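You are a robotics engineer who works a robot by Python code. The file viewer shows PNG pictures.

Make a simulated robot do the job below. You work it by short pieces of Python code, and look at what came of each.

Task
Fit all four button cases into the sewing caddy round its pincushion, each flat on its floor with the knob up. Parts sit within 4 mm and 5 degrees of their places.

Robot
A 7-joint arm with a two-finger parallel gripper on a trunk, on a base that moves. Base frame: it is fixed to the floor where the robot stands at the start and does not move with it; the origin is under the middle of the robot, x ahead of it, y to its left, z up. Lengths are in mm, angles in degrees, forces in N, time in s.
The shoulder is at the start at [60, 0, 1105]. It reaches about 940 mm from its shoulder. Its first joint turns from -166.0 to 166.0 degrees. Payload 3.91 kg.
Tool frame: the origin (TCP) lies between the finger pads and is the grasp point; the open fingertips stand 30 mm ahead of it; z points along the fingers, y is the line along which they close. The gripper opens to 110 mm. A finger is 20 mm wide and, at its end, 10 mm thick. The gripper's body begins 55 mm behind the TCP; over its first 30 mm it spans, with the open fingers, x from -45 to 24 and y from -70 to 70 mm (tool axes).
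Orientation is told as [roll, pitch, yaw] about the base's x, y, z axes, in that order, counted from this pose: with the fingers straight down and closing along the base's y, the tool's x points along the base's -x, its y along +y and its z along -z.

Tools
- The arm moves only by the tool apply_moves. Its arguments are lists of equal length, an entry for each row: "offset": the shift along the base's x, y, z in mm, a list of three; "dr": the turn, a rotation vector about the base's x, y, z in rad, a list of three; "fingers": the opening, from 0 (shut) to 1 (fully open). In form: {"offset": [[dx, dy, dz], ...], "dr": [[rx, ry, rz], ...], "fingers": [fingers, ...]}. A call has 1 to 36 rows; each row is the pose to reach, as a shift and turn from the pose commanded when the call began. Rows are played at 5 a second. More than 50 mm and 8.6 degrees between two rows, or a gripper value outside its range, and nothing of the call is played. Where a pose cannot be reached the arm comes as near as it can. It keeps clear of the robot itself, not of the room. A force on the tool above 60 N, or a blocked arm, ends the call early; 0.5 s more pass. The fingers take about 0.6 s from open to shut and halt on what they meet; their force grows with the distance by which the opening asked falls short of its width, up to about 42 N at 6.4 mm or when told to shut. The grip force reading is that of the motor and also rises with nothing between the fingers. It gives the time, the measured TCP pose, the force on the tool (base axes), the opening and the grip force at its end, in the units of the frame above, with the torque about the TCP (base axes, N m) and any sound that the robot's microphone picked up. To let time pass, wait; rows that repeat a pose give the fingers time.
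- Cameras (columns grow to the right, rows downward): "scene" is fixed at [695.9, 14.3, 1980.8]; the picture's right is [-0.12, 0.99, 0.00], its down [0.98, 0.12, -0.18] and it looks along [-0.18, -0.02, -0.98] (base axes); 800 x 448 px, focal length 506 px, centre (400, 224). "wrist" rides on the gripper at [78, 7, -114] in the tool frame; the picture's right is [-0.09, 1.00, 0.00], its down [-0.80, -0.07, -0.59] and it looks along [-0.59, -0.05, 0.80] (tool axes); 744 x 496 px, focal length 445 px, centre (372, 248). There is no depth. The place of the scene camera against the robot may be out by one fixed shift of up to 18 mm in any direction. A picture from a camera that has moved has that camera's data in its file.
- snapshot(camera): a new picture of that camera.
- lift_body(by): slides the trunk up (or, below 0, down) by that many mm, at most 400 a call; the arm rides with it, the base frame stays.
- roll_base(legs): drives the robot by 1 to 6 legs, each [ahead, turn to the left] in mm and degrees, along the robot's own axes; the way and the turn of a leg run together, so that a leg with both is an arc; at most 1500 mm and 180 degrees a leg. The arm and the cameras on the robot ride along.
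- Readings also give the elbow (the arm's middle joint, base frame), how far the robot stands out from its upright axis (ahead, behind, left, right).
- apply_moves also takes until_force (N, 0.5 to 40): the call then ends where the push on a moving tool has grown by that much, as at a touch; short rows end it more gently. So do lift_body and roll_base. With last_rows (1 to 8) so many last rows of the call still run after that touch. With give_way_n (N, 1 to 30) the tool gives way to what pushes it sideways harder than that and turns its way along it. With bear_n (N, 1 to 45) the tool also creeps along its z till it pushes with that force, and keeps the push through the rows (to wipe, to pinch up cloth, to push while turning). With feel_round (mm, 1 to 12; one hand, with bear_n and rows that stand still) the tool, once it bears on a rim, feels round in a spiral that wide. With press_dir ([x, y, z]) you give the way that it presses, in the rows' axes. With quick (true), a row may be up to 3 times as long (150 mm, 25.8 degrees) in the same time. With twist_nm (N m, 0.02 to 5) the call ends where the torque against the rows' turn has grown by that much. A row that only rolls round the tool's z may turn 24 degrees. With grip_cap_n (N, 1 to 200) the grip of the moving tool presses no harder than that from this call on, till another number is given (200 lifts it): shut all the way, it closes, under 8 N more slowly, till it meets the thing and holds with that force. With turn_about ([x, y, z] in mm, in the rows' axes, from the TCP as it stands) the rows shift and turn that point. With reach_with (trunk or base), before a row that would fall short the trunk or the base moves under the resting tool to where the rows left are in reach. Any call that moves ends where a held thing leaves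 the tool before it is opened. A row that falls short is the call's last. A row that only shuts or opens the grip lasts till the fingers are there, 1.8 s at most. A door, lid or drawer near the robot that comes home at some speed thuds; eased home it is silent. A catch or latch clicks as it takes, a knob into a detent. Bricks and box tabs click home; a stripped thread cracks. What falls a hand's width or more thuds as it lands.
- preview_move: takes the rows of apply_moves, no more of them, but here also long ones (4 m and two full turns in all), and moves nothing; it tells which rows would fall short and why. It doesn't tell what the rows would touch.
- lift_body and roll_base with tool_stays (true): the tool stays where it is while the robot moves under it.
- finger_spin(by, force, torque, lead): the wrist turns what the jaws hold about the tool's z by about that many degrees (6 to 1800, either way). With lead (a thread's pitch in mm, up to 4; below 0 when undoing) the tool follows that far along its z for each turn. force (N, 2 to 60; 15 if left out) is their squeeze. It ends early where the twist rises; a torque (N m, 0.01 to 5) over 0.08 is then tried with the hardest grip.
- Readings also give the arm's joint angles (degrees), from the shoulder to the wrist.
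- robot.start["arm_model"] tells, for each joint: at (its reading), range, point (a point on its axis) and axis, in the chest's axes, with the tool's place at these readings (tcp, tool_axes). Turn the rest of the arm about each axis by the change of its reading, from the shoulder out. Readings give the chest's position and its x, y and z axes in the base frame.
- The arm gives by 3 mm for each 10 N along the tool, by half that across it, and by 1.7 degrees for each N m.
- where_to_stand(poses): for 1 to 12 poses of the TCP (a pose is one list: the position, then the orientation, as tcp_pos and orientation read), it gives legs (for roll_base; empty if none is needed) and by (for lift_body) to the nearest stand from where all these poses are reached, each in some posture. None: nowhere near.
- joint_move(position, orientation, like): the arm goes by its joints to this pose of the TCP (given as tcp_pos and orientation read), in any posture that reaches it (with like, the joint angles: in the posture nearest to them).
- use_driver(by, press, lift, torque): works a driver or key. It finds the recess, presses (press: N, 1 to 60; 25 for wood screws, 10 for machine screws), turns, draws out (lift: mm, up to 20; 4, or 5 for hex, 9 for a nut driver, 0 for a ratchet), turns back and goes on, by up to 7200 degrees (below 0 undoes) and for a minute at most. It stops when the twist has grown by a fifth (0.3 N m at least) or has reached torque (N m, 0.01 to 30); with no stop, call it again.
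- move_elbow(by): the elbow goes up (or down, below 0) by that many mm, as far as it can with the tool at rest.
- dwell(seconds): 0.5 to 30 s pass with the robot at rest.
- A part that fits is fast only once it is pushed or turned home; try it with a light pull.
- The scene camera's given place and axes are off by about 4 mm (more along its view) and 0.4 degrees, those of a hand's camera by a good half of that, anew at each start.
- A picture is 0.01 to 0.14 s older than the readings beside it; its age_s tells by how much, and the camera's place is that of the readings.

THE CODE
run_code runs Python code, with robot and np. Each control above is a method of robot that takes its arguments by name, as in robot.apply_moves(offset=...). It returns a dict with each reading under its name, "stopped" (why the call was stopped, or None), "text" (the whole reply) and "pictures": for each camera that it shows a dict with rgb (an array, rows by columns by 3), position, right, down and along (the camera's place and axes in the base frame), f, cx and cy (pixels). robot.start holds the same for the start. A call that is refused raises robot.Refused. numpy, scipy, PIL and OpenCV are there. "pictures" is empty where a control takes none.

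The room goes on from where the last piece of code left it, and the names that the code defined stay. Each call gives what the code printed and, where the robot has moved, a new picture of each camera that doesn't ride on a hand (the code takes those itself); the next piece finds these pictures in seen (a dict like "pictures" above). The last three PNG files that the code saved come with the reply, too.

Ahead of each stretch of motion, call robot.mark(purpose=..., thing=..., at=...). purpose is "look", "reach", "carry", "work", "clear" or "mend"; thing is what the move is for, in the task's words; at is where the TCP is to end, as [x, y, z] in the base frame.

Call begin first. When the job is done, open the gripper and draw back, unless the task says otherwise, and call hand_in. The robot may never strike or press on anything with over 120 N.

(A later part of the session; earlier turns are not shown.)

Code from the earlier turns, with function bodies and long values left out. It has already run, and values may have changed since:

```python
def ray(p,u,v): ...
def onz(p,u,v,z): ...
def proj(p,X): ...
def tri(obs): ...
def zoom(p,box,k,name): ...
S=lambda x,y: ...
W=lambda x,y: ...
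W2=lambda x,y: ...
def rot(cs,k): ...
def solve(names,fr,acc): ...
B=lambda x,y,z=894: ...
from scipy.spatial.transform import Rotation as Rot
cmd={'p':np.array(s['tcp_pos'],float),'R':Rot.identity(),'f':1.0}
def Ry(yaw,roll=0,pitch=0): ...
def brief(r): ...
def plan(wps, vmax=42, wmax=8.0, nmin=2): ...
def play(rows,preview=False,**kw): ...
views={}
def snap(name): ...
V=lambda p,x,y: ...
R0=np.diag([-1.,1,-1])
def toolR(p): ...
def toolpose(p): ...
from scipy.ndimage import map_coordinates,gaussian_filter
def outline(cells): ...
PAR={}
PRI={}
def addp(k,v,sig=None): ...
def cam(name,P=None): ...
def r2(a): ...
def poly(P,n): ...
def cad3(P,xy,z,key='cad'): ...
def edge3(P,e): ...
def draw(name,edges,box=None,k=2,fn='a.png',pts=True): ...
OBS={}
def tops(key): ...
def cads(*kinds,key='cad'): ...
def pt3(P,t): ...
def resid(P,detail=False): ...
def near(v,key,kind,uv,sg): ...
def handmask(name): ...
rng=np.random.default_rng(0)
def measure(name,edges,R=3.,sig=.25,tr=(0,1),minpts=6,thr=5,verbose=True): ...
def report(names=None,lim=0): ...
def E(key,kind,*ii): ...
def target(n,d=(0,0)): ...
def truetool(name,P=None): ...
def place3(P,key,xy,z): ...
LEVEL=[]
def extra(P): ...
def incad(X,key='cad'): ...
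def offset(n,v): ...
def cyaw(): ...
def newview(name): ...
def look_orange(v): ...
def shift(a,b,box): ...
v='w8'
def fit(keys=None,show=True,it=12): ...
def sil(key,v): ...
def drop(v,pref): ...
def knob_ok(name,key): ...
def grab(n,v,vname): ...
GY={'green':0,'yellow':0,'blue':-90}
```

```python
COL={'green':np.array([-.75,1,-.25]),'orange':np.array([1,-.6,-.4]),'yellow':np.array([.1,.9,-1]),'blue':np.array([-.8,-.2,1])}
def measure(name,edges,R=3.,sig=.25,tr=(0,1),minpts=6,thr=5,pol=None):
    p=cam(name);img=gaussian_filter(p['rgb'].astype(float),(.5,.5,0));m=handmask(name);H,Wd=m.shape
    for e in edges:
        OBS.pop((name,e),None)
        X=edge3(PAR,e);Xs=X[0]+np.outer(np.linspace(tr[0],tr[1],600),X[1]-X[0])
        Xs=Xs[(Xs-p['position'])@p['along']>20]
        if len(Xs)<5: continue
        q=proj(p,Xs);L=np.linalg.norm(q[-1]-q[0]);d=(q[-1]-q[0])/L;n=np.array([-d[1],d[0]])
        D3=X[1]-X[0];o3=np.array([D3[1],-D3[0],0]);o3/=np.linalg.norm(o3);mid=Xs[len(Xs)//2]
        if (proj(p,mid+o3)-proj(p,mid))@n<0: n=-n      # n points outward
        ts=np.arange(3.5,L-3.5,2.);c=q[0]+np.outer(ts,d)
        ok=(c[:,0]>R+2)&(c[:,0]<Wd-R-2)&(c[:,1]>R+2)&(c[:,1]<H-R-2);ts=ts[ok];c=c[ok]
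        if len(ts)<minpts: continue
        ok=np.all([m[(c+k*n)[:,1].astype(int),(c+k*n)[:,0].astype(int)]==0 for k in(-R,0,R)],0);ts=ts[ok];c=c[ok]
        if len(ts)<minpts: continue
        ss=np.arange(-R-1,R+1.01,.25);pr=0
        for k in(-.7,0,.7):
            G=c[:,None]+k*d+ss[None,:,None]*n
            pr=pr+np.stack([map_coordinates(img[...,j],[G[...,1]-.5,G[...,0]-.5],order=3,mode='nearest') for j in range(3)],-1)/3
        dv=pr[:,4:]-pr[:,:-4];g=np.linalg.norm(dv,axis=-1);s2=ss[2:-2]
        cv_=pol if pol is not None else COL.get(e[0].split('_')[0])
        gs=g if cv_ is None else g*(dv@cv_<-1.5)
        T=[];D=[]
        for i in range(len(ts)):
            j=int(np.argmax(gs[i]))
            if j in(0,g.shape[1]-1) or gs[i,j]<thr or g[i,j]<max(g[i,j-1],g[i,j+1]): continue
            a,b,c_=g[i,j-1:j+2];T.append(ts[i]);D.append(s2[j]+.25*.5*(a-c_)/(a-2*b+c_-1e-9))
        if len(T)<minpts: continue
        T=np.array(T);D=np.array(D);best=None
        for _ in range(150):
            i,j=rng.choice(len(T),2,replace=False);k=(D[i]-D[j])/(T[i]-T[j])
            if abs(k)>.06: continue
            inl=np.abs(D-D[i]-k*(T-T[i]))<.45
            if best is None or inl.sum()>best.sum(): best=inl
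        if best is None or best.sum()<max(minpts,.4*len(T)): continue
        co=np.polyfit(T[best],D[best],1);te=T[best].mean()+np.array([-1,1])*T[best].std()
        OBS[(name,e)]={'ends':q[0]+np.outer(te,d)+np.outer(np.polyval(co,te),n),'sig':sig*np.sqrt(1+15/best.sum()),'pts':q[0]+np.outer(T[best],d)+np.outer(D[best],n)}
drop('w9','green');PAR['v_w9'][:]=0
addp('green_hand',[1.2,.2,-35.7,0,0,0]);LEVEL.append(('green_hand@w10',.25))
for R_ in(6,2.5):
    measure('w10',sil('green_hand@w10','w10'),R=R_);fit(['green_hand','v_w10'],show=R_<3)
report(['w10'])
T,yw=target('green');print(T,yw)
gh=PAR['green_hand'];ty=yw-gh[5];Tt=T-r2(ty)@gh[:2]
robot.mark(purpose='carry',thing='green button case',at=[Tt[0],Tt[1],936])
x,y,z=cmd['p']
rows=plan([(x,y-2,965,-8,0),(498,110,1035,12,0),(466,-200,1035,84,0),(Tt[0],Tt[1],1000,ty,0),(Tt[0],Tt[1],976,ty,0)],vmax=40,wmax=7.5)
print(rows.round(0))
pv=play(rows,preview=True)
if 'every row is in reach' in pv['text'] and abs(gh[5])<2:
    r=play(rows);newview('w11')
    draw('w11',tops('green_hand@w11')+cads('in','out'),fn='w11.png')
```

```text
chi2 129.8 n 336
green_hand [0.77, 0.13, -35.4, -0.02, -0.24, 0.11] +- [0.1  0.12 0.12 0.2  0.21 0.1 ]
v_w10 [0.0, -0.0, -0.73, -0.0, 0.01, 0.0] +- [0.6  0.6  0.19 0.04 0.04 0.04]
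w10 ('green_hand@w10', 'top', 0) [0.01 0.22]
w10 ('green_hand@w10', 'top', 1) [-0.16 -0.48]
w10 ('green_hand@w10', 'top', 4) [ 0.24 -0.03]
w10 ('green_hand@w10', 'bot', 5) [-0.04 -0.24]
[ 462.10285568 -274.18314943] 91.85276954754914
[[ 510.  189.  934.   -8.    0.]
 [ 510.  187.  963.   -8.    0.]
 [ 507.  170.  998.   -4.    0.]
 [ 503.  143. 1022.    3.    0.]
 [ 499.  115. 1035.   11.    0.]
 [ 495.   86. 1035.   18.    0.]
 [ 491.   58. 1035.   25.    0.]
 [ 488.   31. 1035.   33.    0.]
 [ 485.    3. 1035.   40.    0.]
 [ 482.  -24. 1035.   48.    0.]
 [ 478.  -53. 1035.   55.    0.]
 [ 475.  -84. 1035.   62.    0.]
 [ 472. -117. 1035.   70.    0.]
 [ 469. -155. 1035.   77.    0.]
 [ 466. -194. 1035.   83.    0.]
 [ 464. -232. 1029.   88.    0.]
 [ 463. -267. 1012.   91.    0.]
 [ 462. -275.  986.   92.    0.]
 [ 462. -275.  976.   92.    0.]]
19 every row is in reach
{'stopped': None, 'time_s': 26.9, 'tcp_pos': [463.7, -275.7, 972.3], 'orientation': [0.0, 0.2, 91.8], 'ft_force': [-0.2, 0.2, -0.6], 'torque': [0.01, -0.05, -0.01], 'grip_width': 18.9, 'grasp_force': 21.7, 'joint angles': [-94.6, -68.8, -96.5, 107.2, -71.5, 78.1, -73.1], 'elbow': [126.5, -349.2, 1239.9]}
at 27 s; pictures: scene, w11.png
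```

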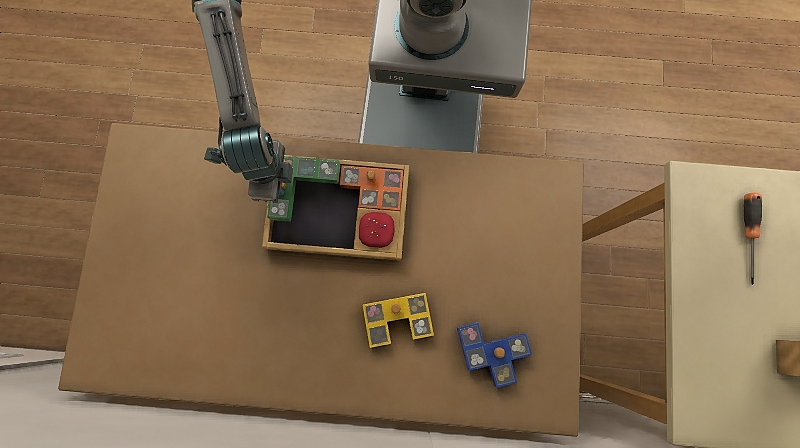

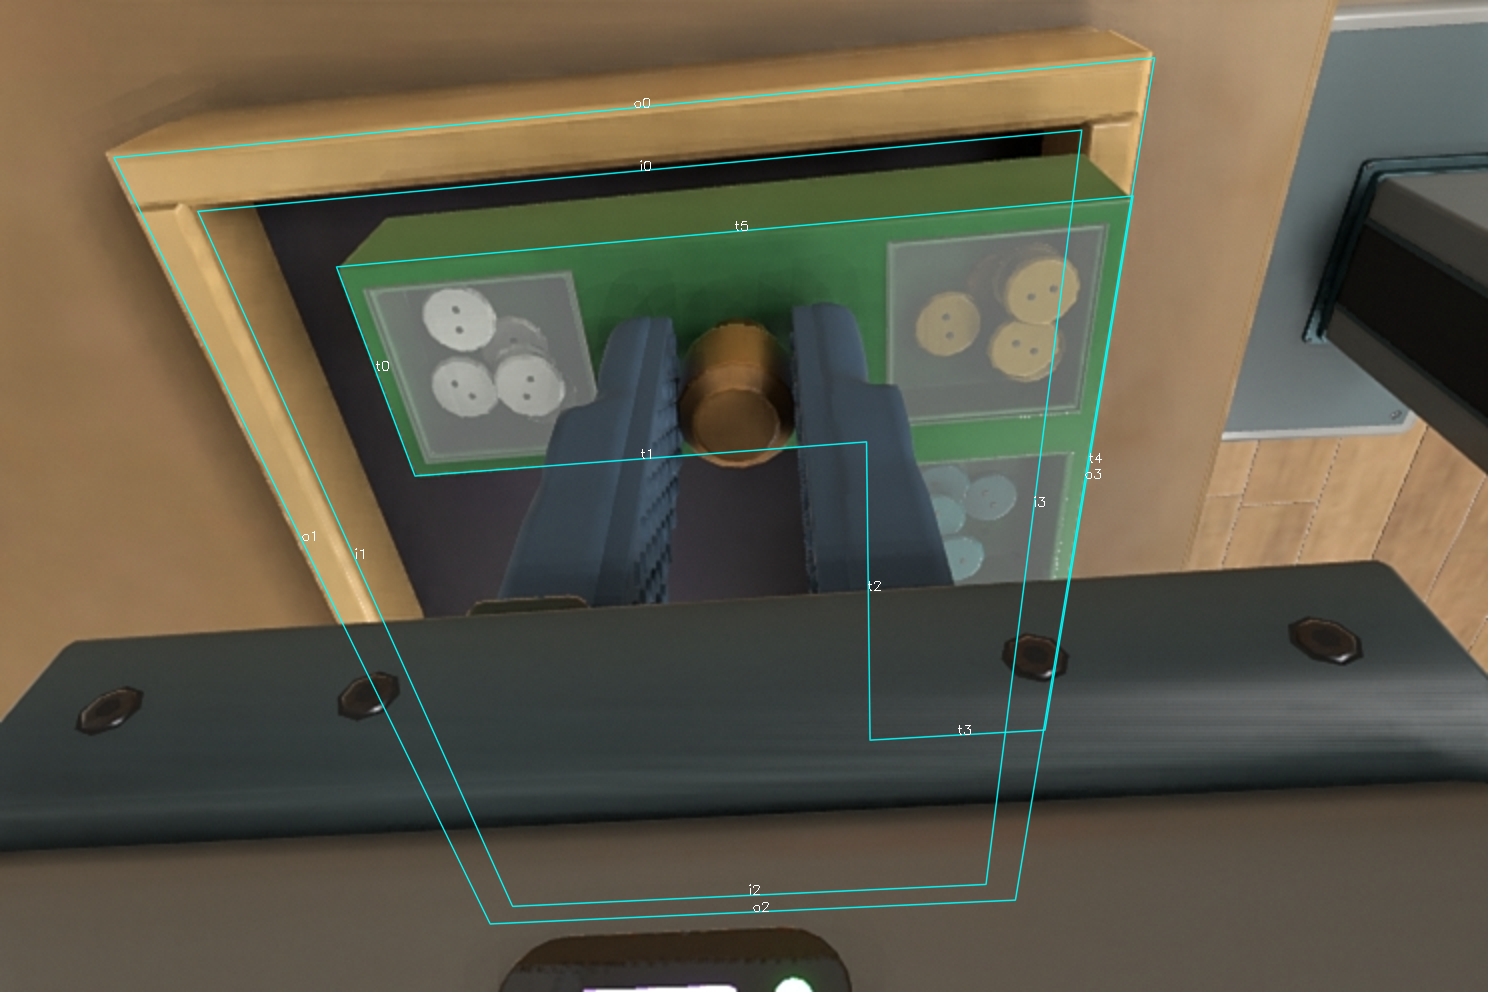

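```python
v='w11'
def look_green(v,R1=5):
    for R_ in (R1,2.5):
        measure(v,E('green_hand@'+v,'top',0,1,4)+E('green_hand@'+v,'bot',5),R=2.5)
        measure(v,E('cad','in',0),R=R_,tr=(.05,.9))
        measure(v,E('cad','out',1)+E('cad','fl',1),R=R_)
        measure(v,E('cad','out',3),R=R_,tr=(.9,1),minpts=4)
        fit(['v_'+v,'green_hand'],show=R_<3)
look_green(v);report([v])
fit(show=['wc','a','c','h','cad','cin','cw','crim','cfl','green_hand','v_'+v]);report([v])
offset('green',v)
print('orange',incad(place3(PAR,'orange_hand@w7',poly(PAR,'orange'),0)).round(2))
draw(v,tops('green_hand@'+v)+cads('in','out'),fn='w11.png')
```

```text
chi2 149.3 n 352
v_w11 [-0.81, 1.33, -0.76, 0.01, 0.02, 0.02] +- [0.18 0.14 0.13 0.04 0.04 0.03]
green_hand [0.81, 0.15, -35.42, -0.11, -0.14, 0.1] +- [0.08 0.1  0.08 0.17 0.19 0.08]
w11 ('green_hand@w11', 'top', 0) [0.02 0.03]
w11 ('green_hand@w11', 'top', 1) [-0.01  1.39]
w11 ('green_hand@w11', 'top', 4) [-0.35 -0.06]
w11 ('green_hand@w11', 'bot', 5) [0.22 0.05]
w11 ('cad', 'in', 0) [0.06 0.05]
w11 ('cad', 'out', 1) [-0.12 -0.03]
w11 ('cad', 'fl', 1) [0.22 0.17]
w11 ('cad', 'out', 3) [0.02 0.07]
chi2 161.8 n 352
wc [-4.22, 1.18, 0.17, 0.09, 0.22, 0.04] +- [0.6  0.61 2.2  0.06 0.07 0.1 ]
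a [45.93] +- [0.11]
c [0.68] +- [0.05]
h [25.66] +- [0.21]
cad [482.05, -158.71, 1.86] +- [0.41 0.41 0.1 ]
cin [92.73, 138.59] +- [0.2  0.22]
cw [12.22] +- [0.08]
crim [35.17] +- [0.38]
cfl [11.1] +- [0.39]
green_hand [1.55, -0.0, -35.16, -0.14, -0.1, 0.1] +- [0.49 0.49 2.23 0.18 0.19 0.13]
v_w11 [-0.34, 0.52, -0.61, 0.0, 0.01, 0.01] +- [0.47 0.46 0.37 0.04 0.04 0.04]
w11 ('green_hand@w11', 'top', 0) [0.03 0.02]
w11 ('green_hand@w11', 'top', 1) [0.   1.41]
w11 ('green_hand@w11', 'top', 4) [-0.37 -0.05]
w11 ('green_hand@w11', 'bot', 5) [0.22 0.06]
w11 ('cad', 'in', 0) [0.02 0.02]
w11 ('cad', 'out', 1) [-0.05 -0.06]
w11 ('cad', 'fl', 1) [0.18 0.08]
w11 ('cad', 'out', 3) [-0.01  0.08]
bottom corners in caddy frame
 [[  46.3  -136.59   48.81]
 [  46.26  -92.03   48.73]
 [ -45.6   -92.11   48.4 ]
 [ -45.68   -0.25   48.23]
 [ -90.24   -0.29   48.07]
 [ -90.12 -136.71   48.32]]
to go [-1.02 -0.48] yaw -0.05 above floor 37.3 tool [ 463.75 -275.11  972.92] cmd [ 462.26107672 -274.94994836  976.        ]
orange [[-91.28 138.4   37.72]
 [-91.42   1.99  37.94]
 [-46.86   1.94  37.93]
 [-46.81  47.87  37.86]
 [ -0.88  47.83  37.84]
 [ -0.79 138.32  37.7 ]]
at 27 s; pictures: w11.png
```

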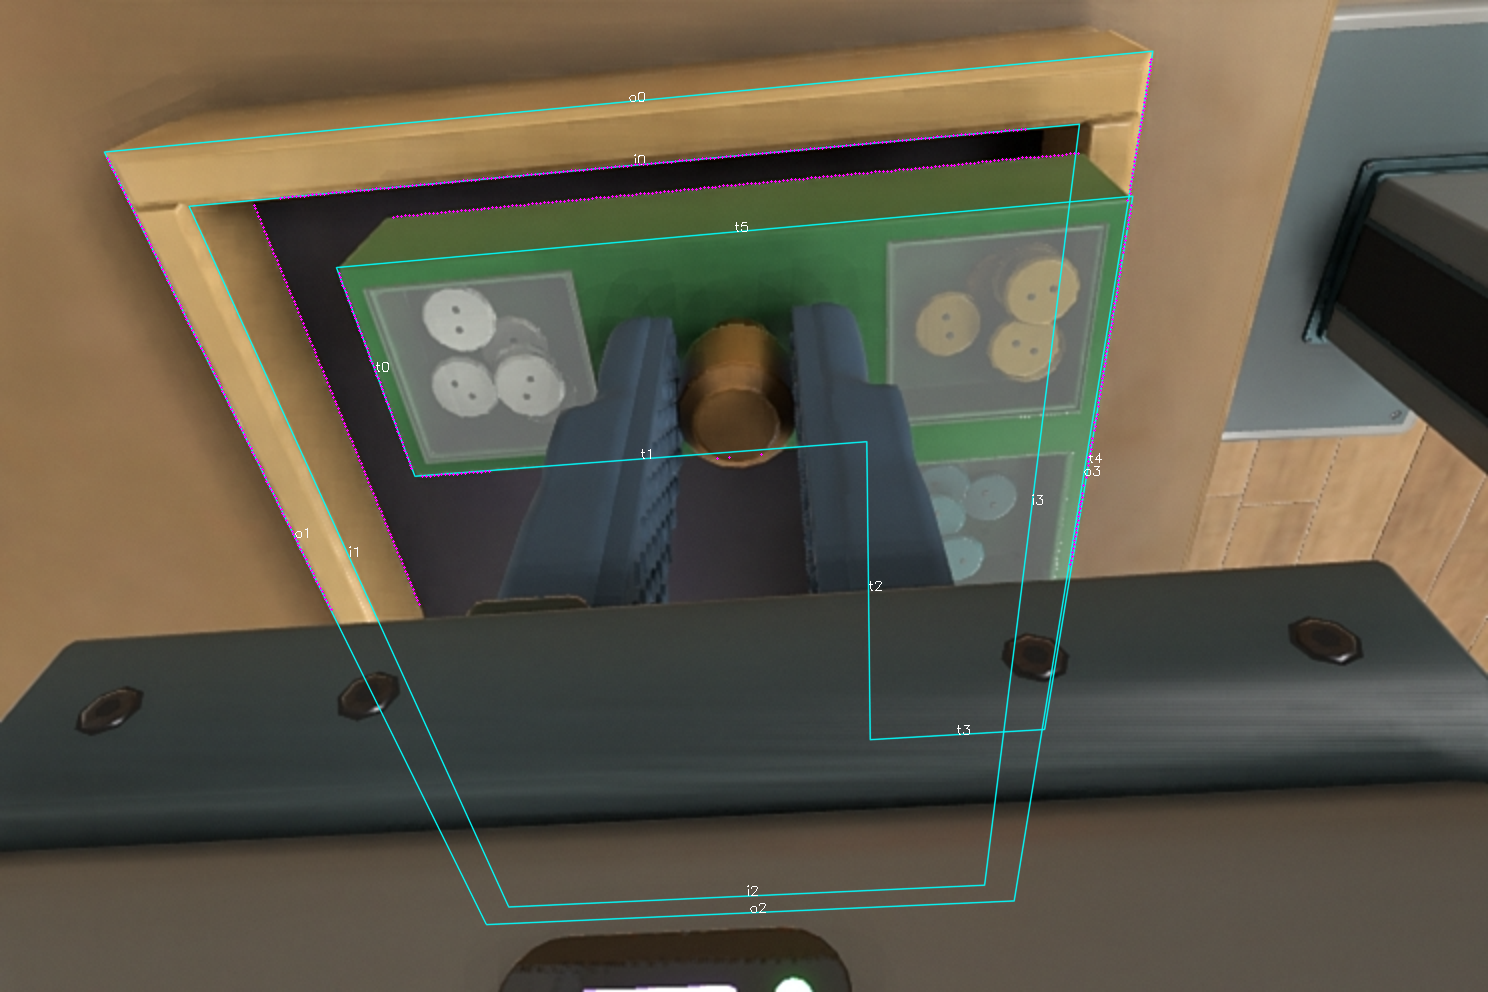

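```python
OBS.pop((v,('green_hand@w11','top',1)))
x,y,z=cmd['p'];ya=cyaw()
rows=np.array([[x,y,zz,ya,0] for zz in(972,967,962,957,952,947,943,941)])
r=play(rows,until_force=5)
v='w12';newview(v)
for R_ in (5,2.5):
    measure(v,E('green_hand@'+v,'top',0),R=2.5)
    measure(v,E('cad','in',0),R=R_,tr=(.76,.92))
    measure(v,E('cad','out',1,3)+E('cad','fl',1),R=R_)
    measure(v,E('cad','bot',0),R=R_,sig=1.5)
    fit(['v_'+v,'green_hand'],show=R_<3)
report([v]);offset('green',v)
draw(v,tops('green_hand@'+v)+cads('in','out'),fn=v+'.png')
```

```text
{'stopped': None, 'time_s': 28.9, 'tcp_pos': [462.1, -276.2, 940.8], 'orientation': [0.0, 0.1, 91.7], 'ft_force': [0.3, -1.0, -1.4], 'torque': [0.01, 0.0, 0.0], 'grip_width': 18.9, 'grasp_force': 22.2, 'joint angles': [-95.5, -68.5, -101.7, 108.5, -72.6, 72.9, -72.6], 'elbow': [130.5, -353.2, 1237.9]}
chi2 132.1 n 362
v_w12 [0.24, 0.28, 0.17, -0.0, -0.01, 0.01] +- [0.16 0.14 0.11 0.04 0.04 0.04]
green_hand [1.52, -0.03, -35.16, -0.1, -0.12, 0.1] +- [0.08 0.11 0.07 0.18 0.18 0.08]
w12 ('green_hand@w12', 'top', 0) [0.1  0.02]
w12 ('cad', 'in', 0) [0.07 0.07]
w12 ('cad', 'out', 1) [-0.21 -0.07]
w12 ('cad', 'out', 3) [ 0.11 -0.05]
w12 ('cad', 'fl', 1) [0.28 0.09]
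w12 ('cad', 'bot', 0) [-2.25 -2.18]
bottom corners in caddy frame
 [[  44.11 -136.3    16.51]
 [  44.1   -91.74   16.5 ]
 [ -47.76  -91.77   16.35]
 [ -47.79    0.09   16.33]
 [ -92.35    0.08   16.26]
 [ -92.31 -136.34   16.29]]
to go [ 1.16 -0.74] yaw -0.02 above floor 5.3 tool [ 461.63 -274.9   940.79] cmd [ 462.26107672 -274.94994836  941.        ]
at 29 s; pictures: scene, w12.png
```

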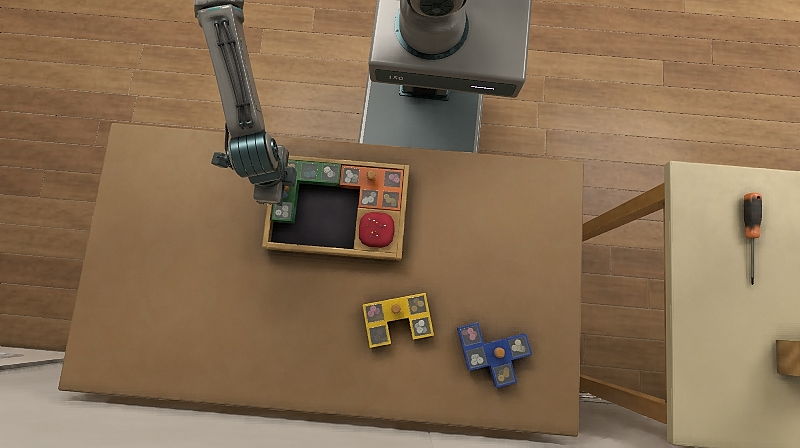

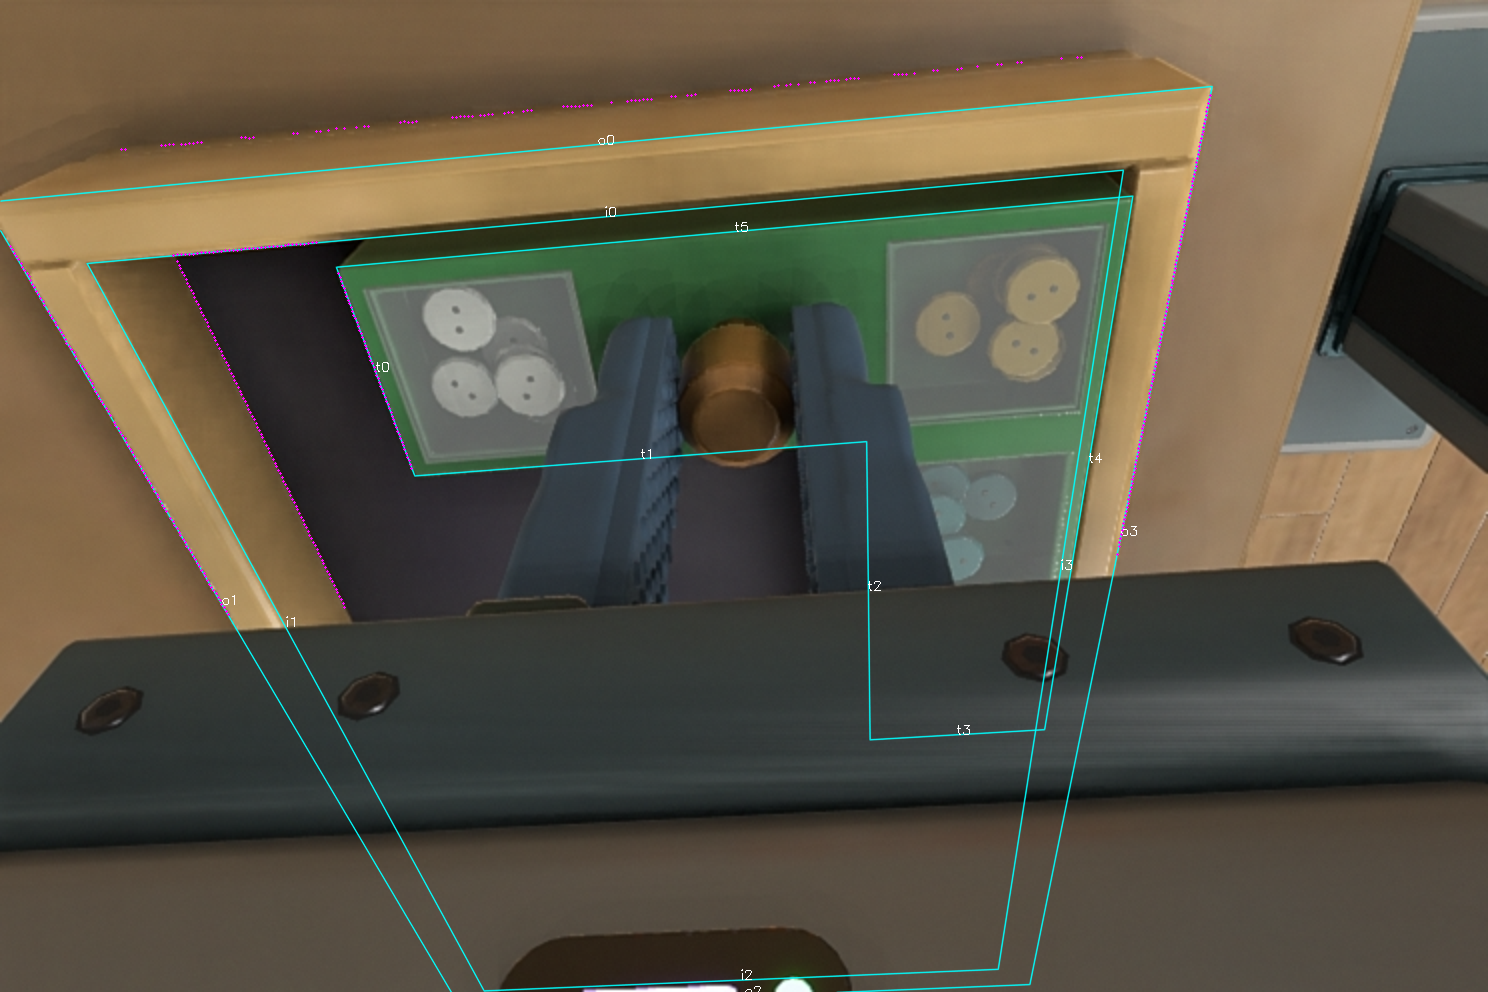

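```python
OBS.pop((v,('cad','bot',0)))
x,y,z=cmd['p'];ya=cyaw()
rows=np.array([[x+.05,y-1.2,z-1,ya,0],[x+.1,y-1.9,z-2.2,ya,0],[x+.1,y-1.9,z-3.7,ya,0],[x+.1,y-1.9,z-5.2,ya,0],[x+.1,y-1.9,z-6.7,ya,0],[x+.1,y-1.9,z-8,ya,0]])
r=play(rows,until_force=4)
if r['stopped']: cmd['p']=np.array([x+.1,y-1.9,r['tcp_pos'][2]]);cmd['R']=Ry(ya)
v='w13';newview(v)
for R_ in (5,2.5):
    measure(v,E('green_hand@'+v,'top',0),R=2.5)
    measure(v,E('cad','in',0),R=R_,tr=(.76,.92))
    measure(v,E('cad','out',1,3)+E('cad','fl',1),R=R_)
    fit(['v_'+v,'green_hand'],show=R_<3)
report([v]);offset('green',v)
draw(v,tops('green_hand@'+v)+cads('in','out'),fn=v+'.png')
```

```text
time_s: 30.7
tcp_pos: [463.8, -278.4, 936.1]
orientation: [0.1, 0.1, 91.8]
ft_force: [0.9, 0.4, -0.8]
torque: [0.05, -0.01, -0.05]
grip_width: 18.9
grasp_force: 22.3
joint angles: [-95.6, -68.8, -102.1, 108.1, -72.9, 72.7, -73.0]
elbow: [132.3, -347.6, 1235.2]
joints allow a turn about the tool's z of: [270.0, -100.0]
trunk travel left (down, up): [-551.0, 59.0]
robot x, y, heading: [-1.3, -1.7, -0.1]
stands out: [519.0, 250.0, 258.0, 429.0]
chest position: [0.2, 0.3, 1106.2]
chest axes: [[1.0, 0.0, 0.0], [0.0, 1.0, 0.0001], [0.0, -0.0001, 1.0]]
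stopped in row 6: the force on the tool changed by as much as was asked; the commanded pose now lies on the row's line, as far along as the tool got
{'stopped': "stopped in row 6: the force on the tool changed by as much as was asked; the commanded pose now lies on the row's line, as far along as the tool got", 'time_s': 30.7, 'tcp_pos': [463.8, -278.4, 936.1], 'orientation': [0.1, 0.1, 91.8], 'ft_force': [0.9, 0.4, -0.8], 'torque': [0.05, -0.01, -0.05], 'grip_width': 18.9, 'grasp_force': 22.3, 'joint angles': [-95.6, -68.8, -102.1, 108.1, -72.9, 72.7, -73.0], 'elbow': [132.3, -347.6, 1235.2]}
chi2 138.0 n 370
v_w13 [-1.45, -0.29, 0.6, -0.0, 0.02, 0.0] +- [0.16 0.14 0.1  0.04 0.04 0.04]
green_hand [1.52, -0.03, -35.17, -0.09, -0.11, 0.11] +- [0.08 0.1  0.07 0.18 0.17 0.08]
w13 ('green_hand@w13', 'top', 0) [-0.02 -0.07]
w13 ('cad', 'in', 0) [ 0.01 -0.03]
w13 ('cad', 'out', 1) [-0.17 -0.1 ]
w13 ('cad', 'out', 3) [ 0.1  -0.16]
w13 ('cad', 'fl', 1) [0.28 0.09]
bottom corners in caddy frame
 [[  44.41 -138.68   12.52]
 [  44.35  -94.12   12.54]
 [ -47.51  -94.25   12.58]
 [ -47.65   -2.4    12.62]
 [ -92.21   -2.46   12.64]
 [ -92.01 -138.88   12.59]]
to go [0.81 1.71] yaw -0.08 above floor 1.5 tool [ 462.11 -277.39  936.96] cmd [ 462.36107672 -276.84994836  936.1       ]
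at 31 s; pictures: scene, w13.png
```

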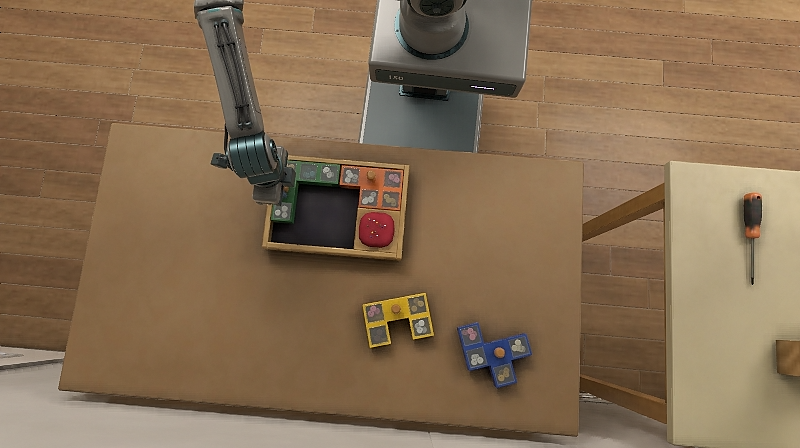

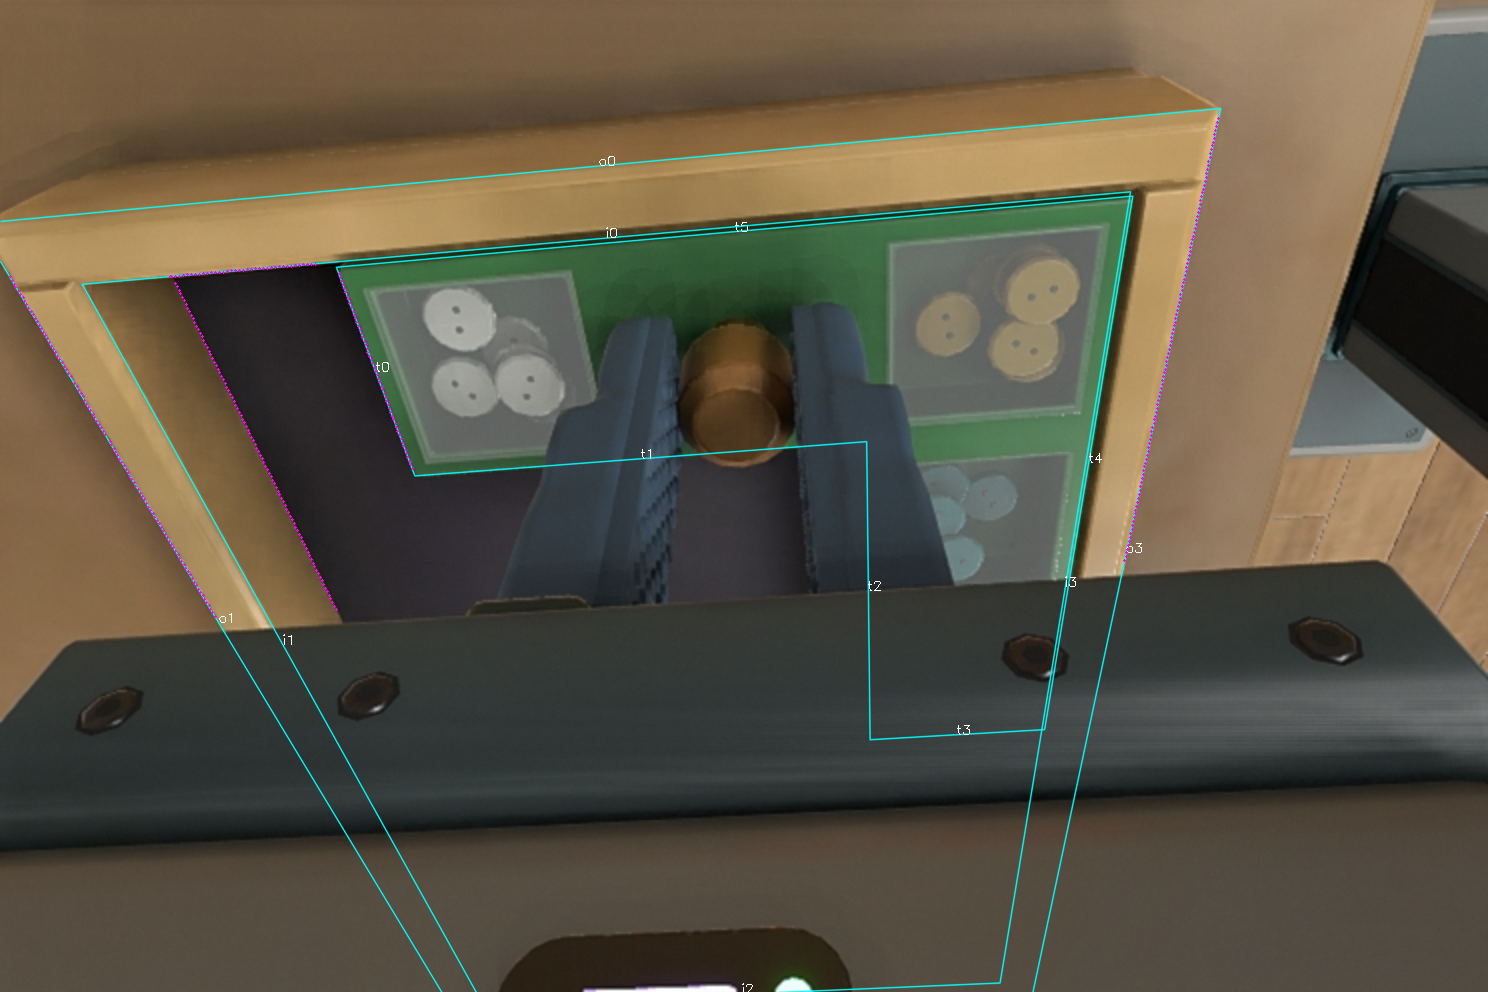

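```python
x,y,z=cmd['p'];ya=cyaw()
robot.mark(purpose='clear',thing='green button case',at=[x,y,978])
r=play(np.array([[x,y,z,ya,.36],[x,y,z+2,ya,.38],[x,y,z+18,ya,.40],[x+2,y+2,z+42,ya,.40]]))
G=PAR['yellow'].copy()
robot.mark(purpose='reach',thing='yellow button case',at=[G[0],G[1],924])
rows=plan([(490,-245,1012,83,.42),(670,-25,1008,22,.42),(G[0],G[1],985,G[2],.42)],vmax=42)
pv=play(rows,preview=True)
r=play(rows)
v='w14';newview(v);print(toolpose(views[v]))
for R_ in(7,2.5):
    measure(v,sil('yellow',v),R=R_);fit(['yellow','v_'+v],show=R_<3)
report([v])
draw(v,tops('yellow'),fn=v+'.png')
```

```text
{'stopped': None, 'time_s': 32.2, 'tcp_pos': [463.5, -277.0, 977.5], 'orientation': [0.1, 0.1, 91.8], 'ft_force': [-1.2, 0.4, 0.2], 'torque': [0.02, 0.02, 0.0], 'grip_width': 43.9, 'grasp_force': 0.0, 'joint angles': [-94.7, -65.7, -98.5, 107.1, -68.7, 75.6, -74.5], 'elbow': [128.9, -344.3, 1258.2]}
12 every row is in reach
{'stopped': None, 'time_s': 35.1, 'tcp_pos': [689.3, -4.2, 985.7], 'orientation': [0.2, 0.3, 17.2], 'ft_force': [-0.7, 0.5, 0.3], 'torque': [0.02, 0.0, -0.01], 'grip_width': 46.0, 'grasp_force': 0.1, 'joint angles': [-148.6, -64.6, -115.7, 72.0, -56.9, 76.3, 13.4], 'elbow': [378.7, -152.6, 1252.8]}
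(array([689.50124614,  -3.5011763 , 984.72841845]), array([ 0.06650332,  0.11987552, 17.24759086]))
chi2 136.1 n 384
yellow [688.65, -3.07, 17.37] +- [0.28 0.29 0.09]
v_w14 [0.77, -0.75, -0.24, -0.01, -0.01, -0.01] +- [0.31 0.31 0.18 0.04 0.04 0.04]
w14 ('yellow', 'top', 0) [0.01 0.05]
w14 ('yellow', 'top', 1) [0.06 0.06]
w14 ('yellow', 'bot', 2) [0.05 0.19]
w14 ('yellow', 'top', 3) [-0.05  0.08]
w14 ('yellow', 'bot', 4) [0.08 0.02]
w14 ('yellow', 'top', 6) [ 0.09 -0.03]
w14 ('yellow', 'bot', 7) [0.05 0.06]
at 35 s; pictures: scene, w14.png
```

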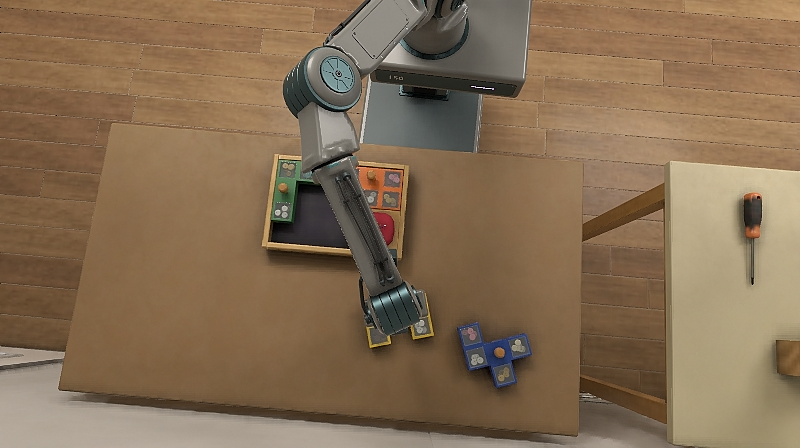

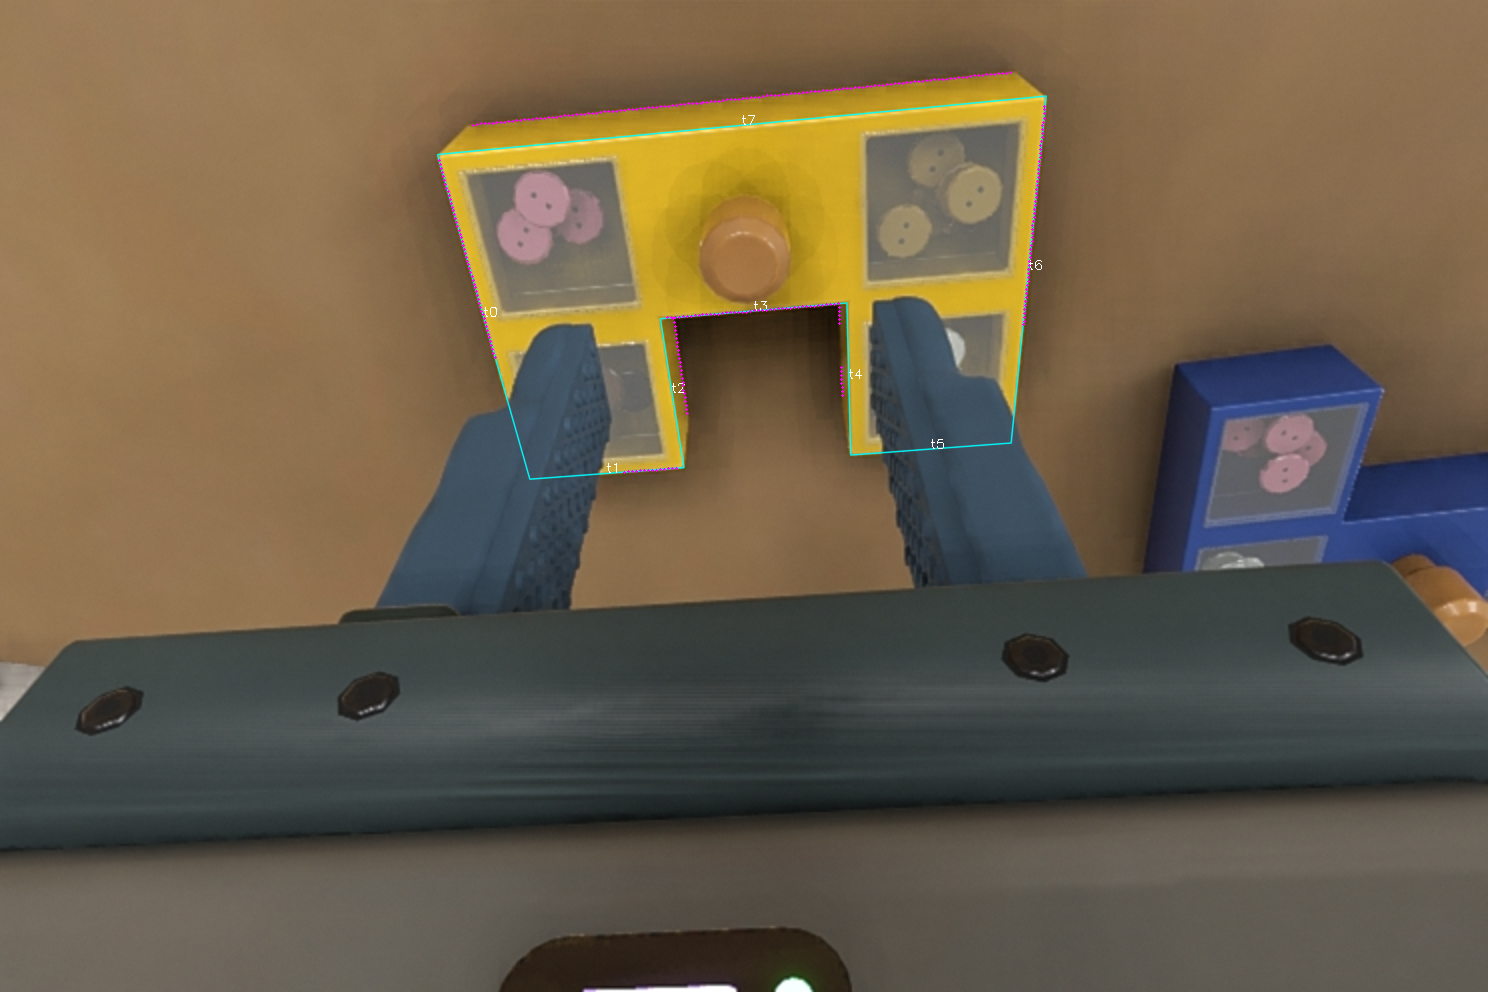

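```python
measure('w14',sil('blue','w14'),R=4);fit(['blue'])
def grab(n,vname):
    K=PAR[n];q=np.r_[K[:2],923.8];ya=K[2]+GY[n]
    r=play(plan([(q[0],q[1],q[2]+28,ya,.40),(*q,ya,.38)],vmax=28))
    newview(vname);measure(vname,sil(n,vname),R=7)
    k=[e for (vv,e) in OBS if vv==vname];print(len(k),'edges')
    fit(['v_'+vname,n],show=False);measure(vname,sil(n,vname),R=2.5);fit(['v_'+vname,n]);report([vname])
    t,R=truetool(vname);e=R.T@(place3(PAR,n,[0,0],0)[0]-t);print('knob in tool',e.round(2))
    draw(vname,tops(n),fn=vname+'.png')
    return len(k)>=3 and np.abs(e[:2]).max()<3 and not r['stopped'],e
ok,e=grab('yellow','w15')
if ok:
    r=play(np.array([[*cmd['p'],cyaw(),0.0]]),grip_cap_n=25);v='w16';newview(v)
    addp('yellow_hand',[-e[0],0,-e[2],0,0,0]);LEVEL.append(('yellow_hand@'+v,.25))
    for R_ in(6,2.5):
        measure(v,sil('yellow_hand@'+v,v),R=R_);fit(['yellow_hand','v_'+v],show=R_<3)
    report([v]);draw(v,tops('yellow_hand@'+v),fn=v+'.png')
```

```text
chi2 141.5 n 392
blue [751.56, 219.03, 20.41] +- [0.13 0.11 0.14]
{'stopped': None, 'time_s': 36.8, 'tcp_pos': [687.7, -3.9, 923.5], 'orientation': [0.1, 0.2, 17.2], 'ft_force': [-0.1, -0.6, 0.6], 'torque': [-0.01, 0.0, 0.04], 'grip_width': 42.7, 'grasp_force': 0.1, 'joint angles': [-149.2, -69.0, -118.4, 73.8, -60.2, 71.2, 15.2], 'elbow': [386.6, -156.5, 1227.3]}
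5 edges
chi2 146.2 n 404
v_w15 [0.64, 0.93, -0.1, 0.01, -0.01, 0.01] +- [0.14 0.15 0.12 0.04 0.04 0.04]
yellow [688.65, -3.07, 17.36] +- [0.06 0.06 0.06]
w15 ('yellow', 'top', 0) [-0.06  0.08]
w15 ('yellow', 'bot', 2) [-0.06  0.06]
w15 ('yellow', 'top', 3) [0.1  0.08]
w15 ('yellow', 'bot', 4) [ 0.12 -0.11]
w15 ('yellow', 'top', 6) [ 0.   -0.04]
w15 ('yellow', 'bot', 7) [0.03 0.15]
knob in tool [ 1.21 -0.49 33.78]
{'stopped': None, 'time_s': 37.9, 'tcp_pos': [687.9, -3.9, 923.3], 'orientation': [0.1, 0.2, 17.2], 'ft_force': [-0.9, -0.3, 0.7], 'torque': [0.01, 0.02, -0.02], 'grip_width': 19.1, 'grasp_force': 23.6, 'joint angles': [-149.2, -69.1, -118.4, 73.7, -60.3, 71.2, 15.2], 'elbow': [387.3, -155.0, 1223.0]}
chi2 142.6 n 413
yellow_hand [-1.42, 0.04, -33.61, 0.03, -0.22, 0.05] +- [0.09 0.14 0.12 0.22 0.19 0.09]
v_w16 [0.0, -0.0, -0.04, -0.0, 0.0, 0.0] +- [0.6  0.6  0.19 0.04 0.04 0.04]
w16 ('yellow_hand@w16', 'top', 0) [-0.03  0.04]
w16 ('yellow_hand@w16', 'top', 6) [ 0.03 -0.02]
w16 ('yellow_hand@w16', 'bot', 7) [ 0. -0.]
at 38 s; pictures: scene, w15.png, w16.png
```

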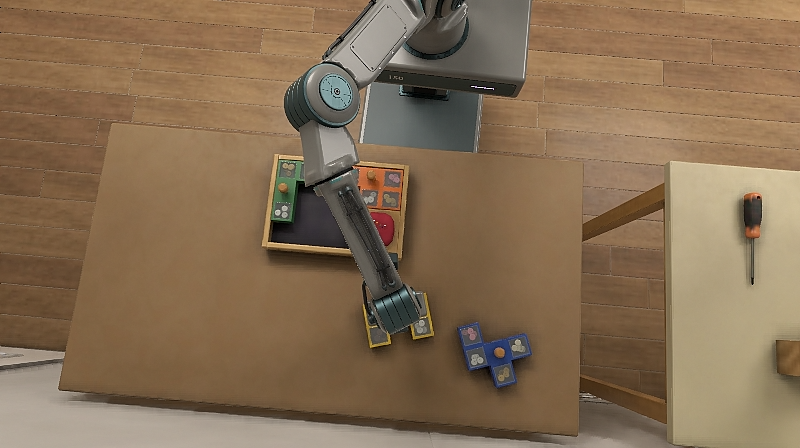

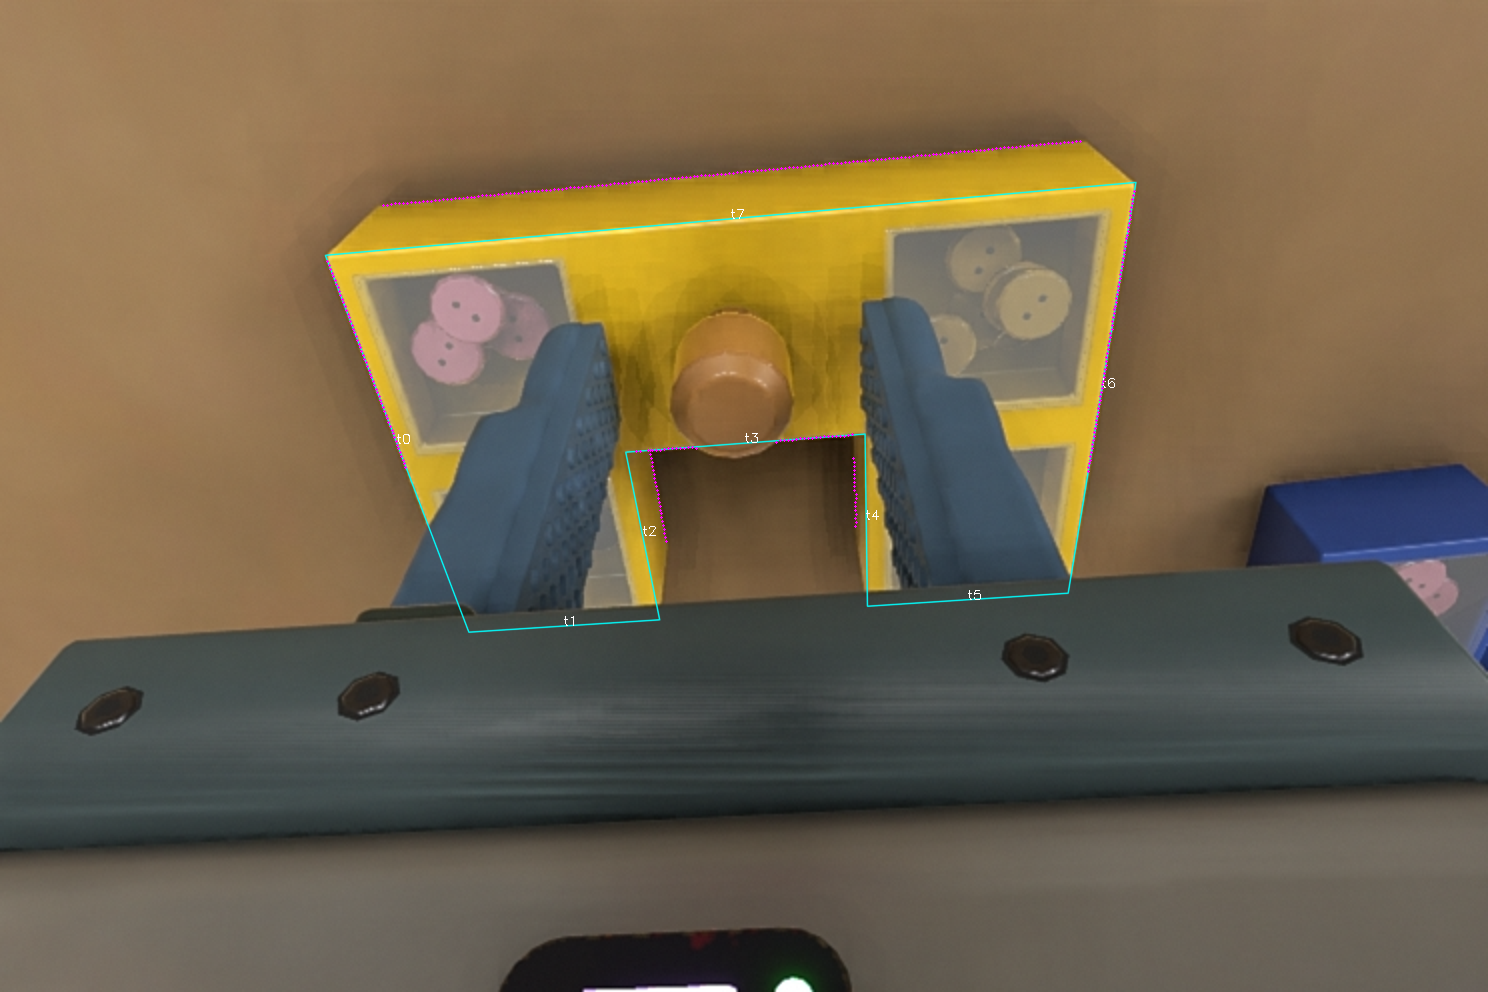

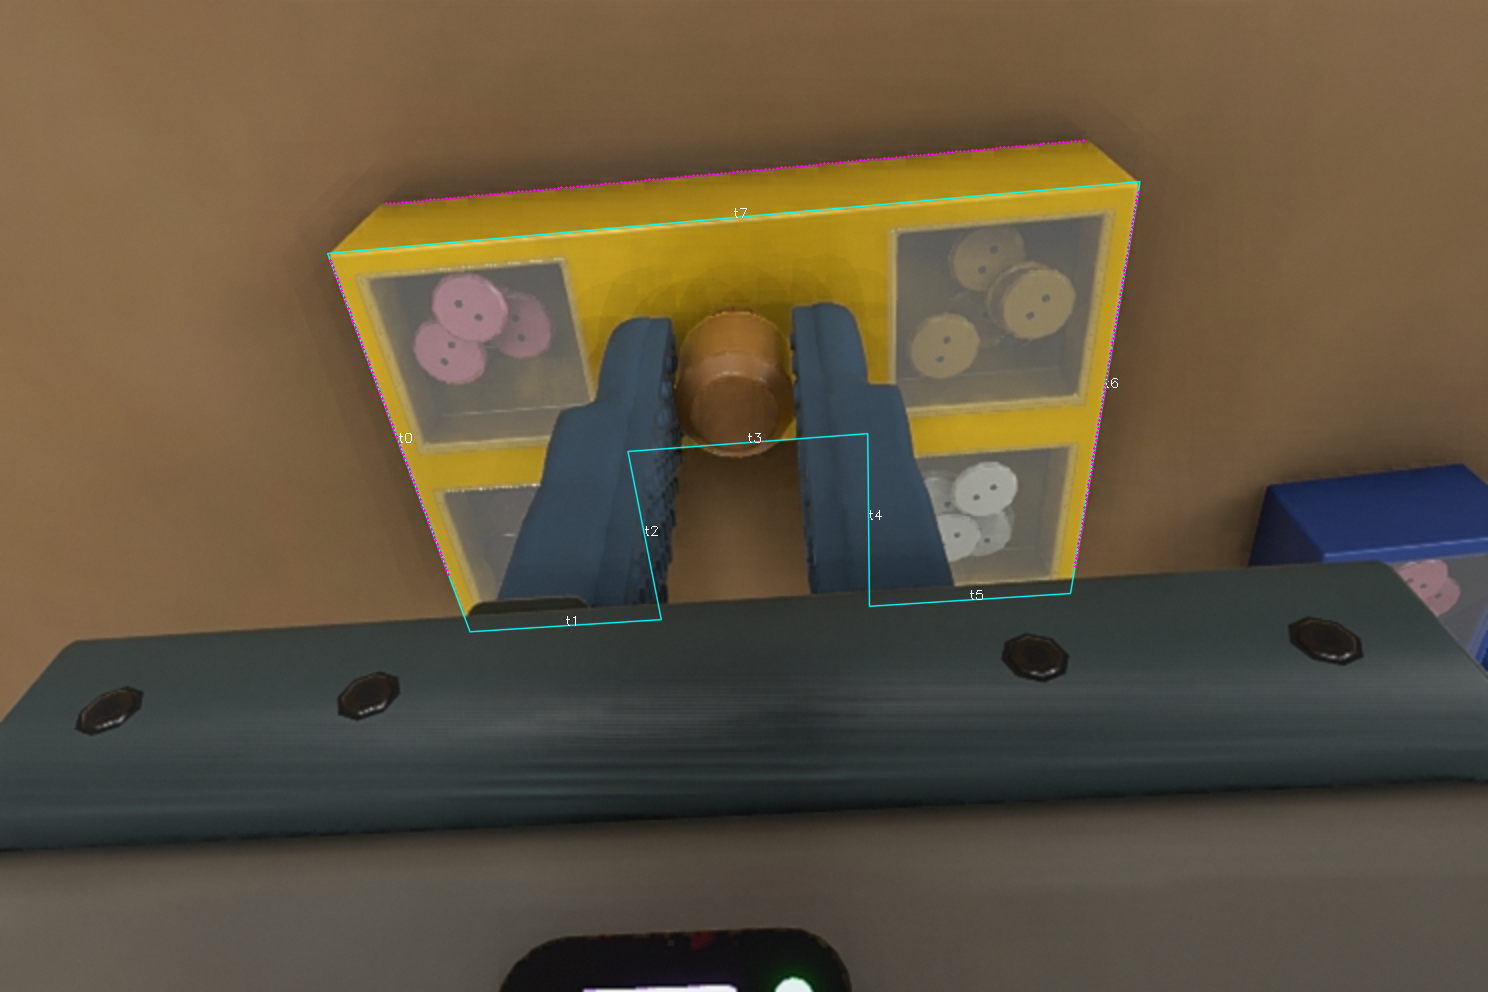

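```python
T,yw=target('yellow',(0.3,-1.0));print(T,yw)
gh=PAR['yellow_hand'];ty=yw-gh[5];Tt=T-r2(ty)@gh[:2]
robot.mark(purpose='carry',thing='yellow button case',at=[Tt[0],Tt[1],934])
x,y,z=cmd['p']
rows=plan([(x-1,y-2,962,16,0),(645,-60,1028,-22,0),(520,-140,1028,-83,0),(Tt[0],Tt[1]-1,1000,ty,0),(Tt[0],Tt[1],980,ty,0)],vmax=36,wmax=7.8)
rows=np.r_[rows,[[Tt[0],Tt[1],976,ty,0],[Tt[0],Tt[1],974,ty,0]]]
print(rows.round(0))
pv=play(rows,preview=True)
if 'every row is in reach' in pv['text']:
    r=play(rows);v='w17';newview(v)
    draw(v,tops('yellow_hand@'+v)+cads('in','out','pin')+tops('orange_hand@w7')+tops('green_hand@w13'),fn=v+'.png')
```

```text
[ 504.59282478 -136.00098893] -88.14314338048467
[[ 689.   -3.  932.   17.    0.]
 [ 688.   -5.  958.   16.    0.]
 [ 682.  -14.  988.   10.    0.]
 [ 674.  -25. 1005.    3.    0.]
 [ 666.  -36. 1016.   -5.    0.]
 [ 657.  -46. 1024.  -12.    0.]
 [ 648.  -57. 1028.  -20.    0.]
 [ 637.  -68. 1028.  -27.    0.]
 [ 625.  -80. 1028.  -35.    0.]
 [ 611.  -92. 1028.  -42.    0.]
 [ 596. -104. 1028.  -50.    0.]
 [ 581. -116. 1028.  -57.    0.]
 [ 564. -126. 1028.  -65.    0.]
 [ 546. -135. 1028.  -72.    0.]
 [ 528. -139. 1028.  -80.    0.]
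 [ 508. -139. 1014.  -87.    0.]
 [ 505. -138.  989.  -88.    0.]
 [ 505. -137.  980.  -88.    0.]
 [ 505. -137.  976.  -88.    0.]
 [ 505. -137.  974.  -88.    0.]]
20 every row is in reach
{'stopped': None, 'time_s': 42.4, 'tcp_pos': [505.4, -137.7, 975.0], 'orientation': [-0.1, -0.1, -88.0], 'ft_force': [-0.4, 0.0, -0.5], 'torque': [0.0, -0.01, -0.03], 'grip_width': 19.1, 'grasp_force': 23.3, 'joint angles': [-123.0, -39.3, -127.7, 111.9, -41.1, 49.7, 105.6], 'elbow': [225.9, -200.1, 1387.0]}
at 42 s; pictures: scene, w17.png
```

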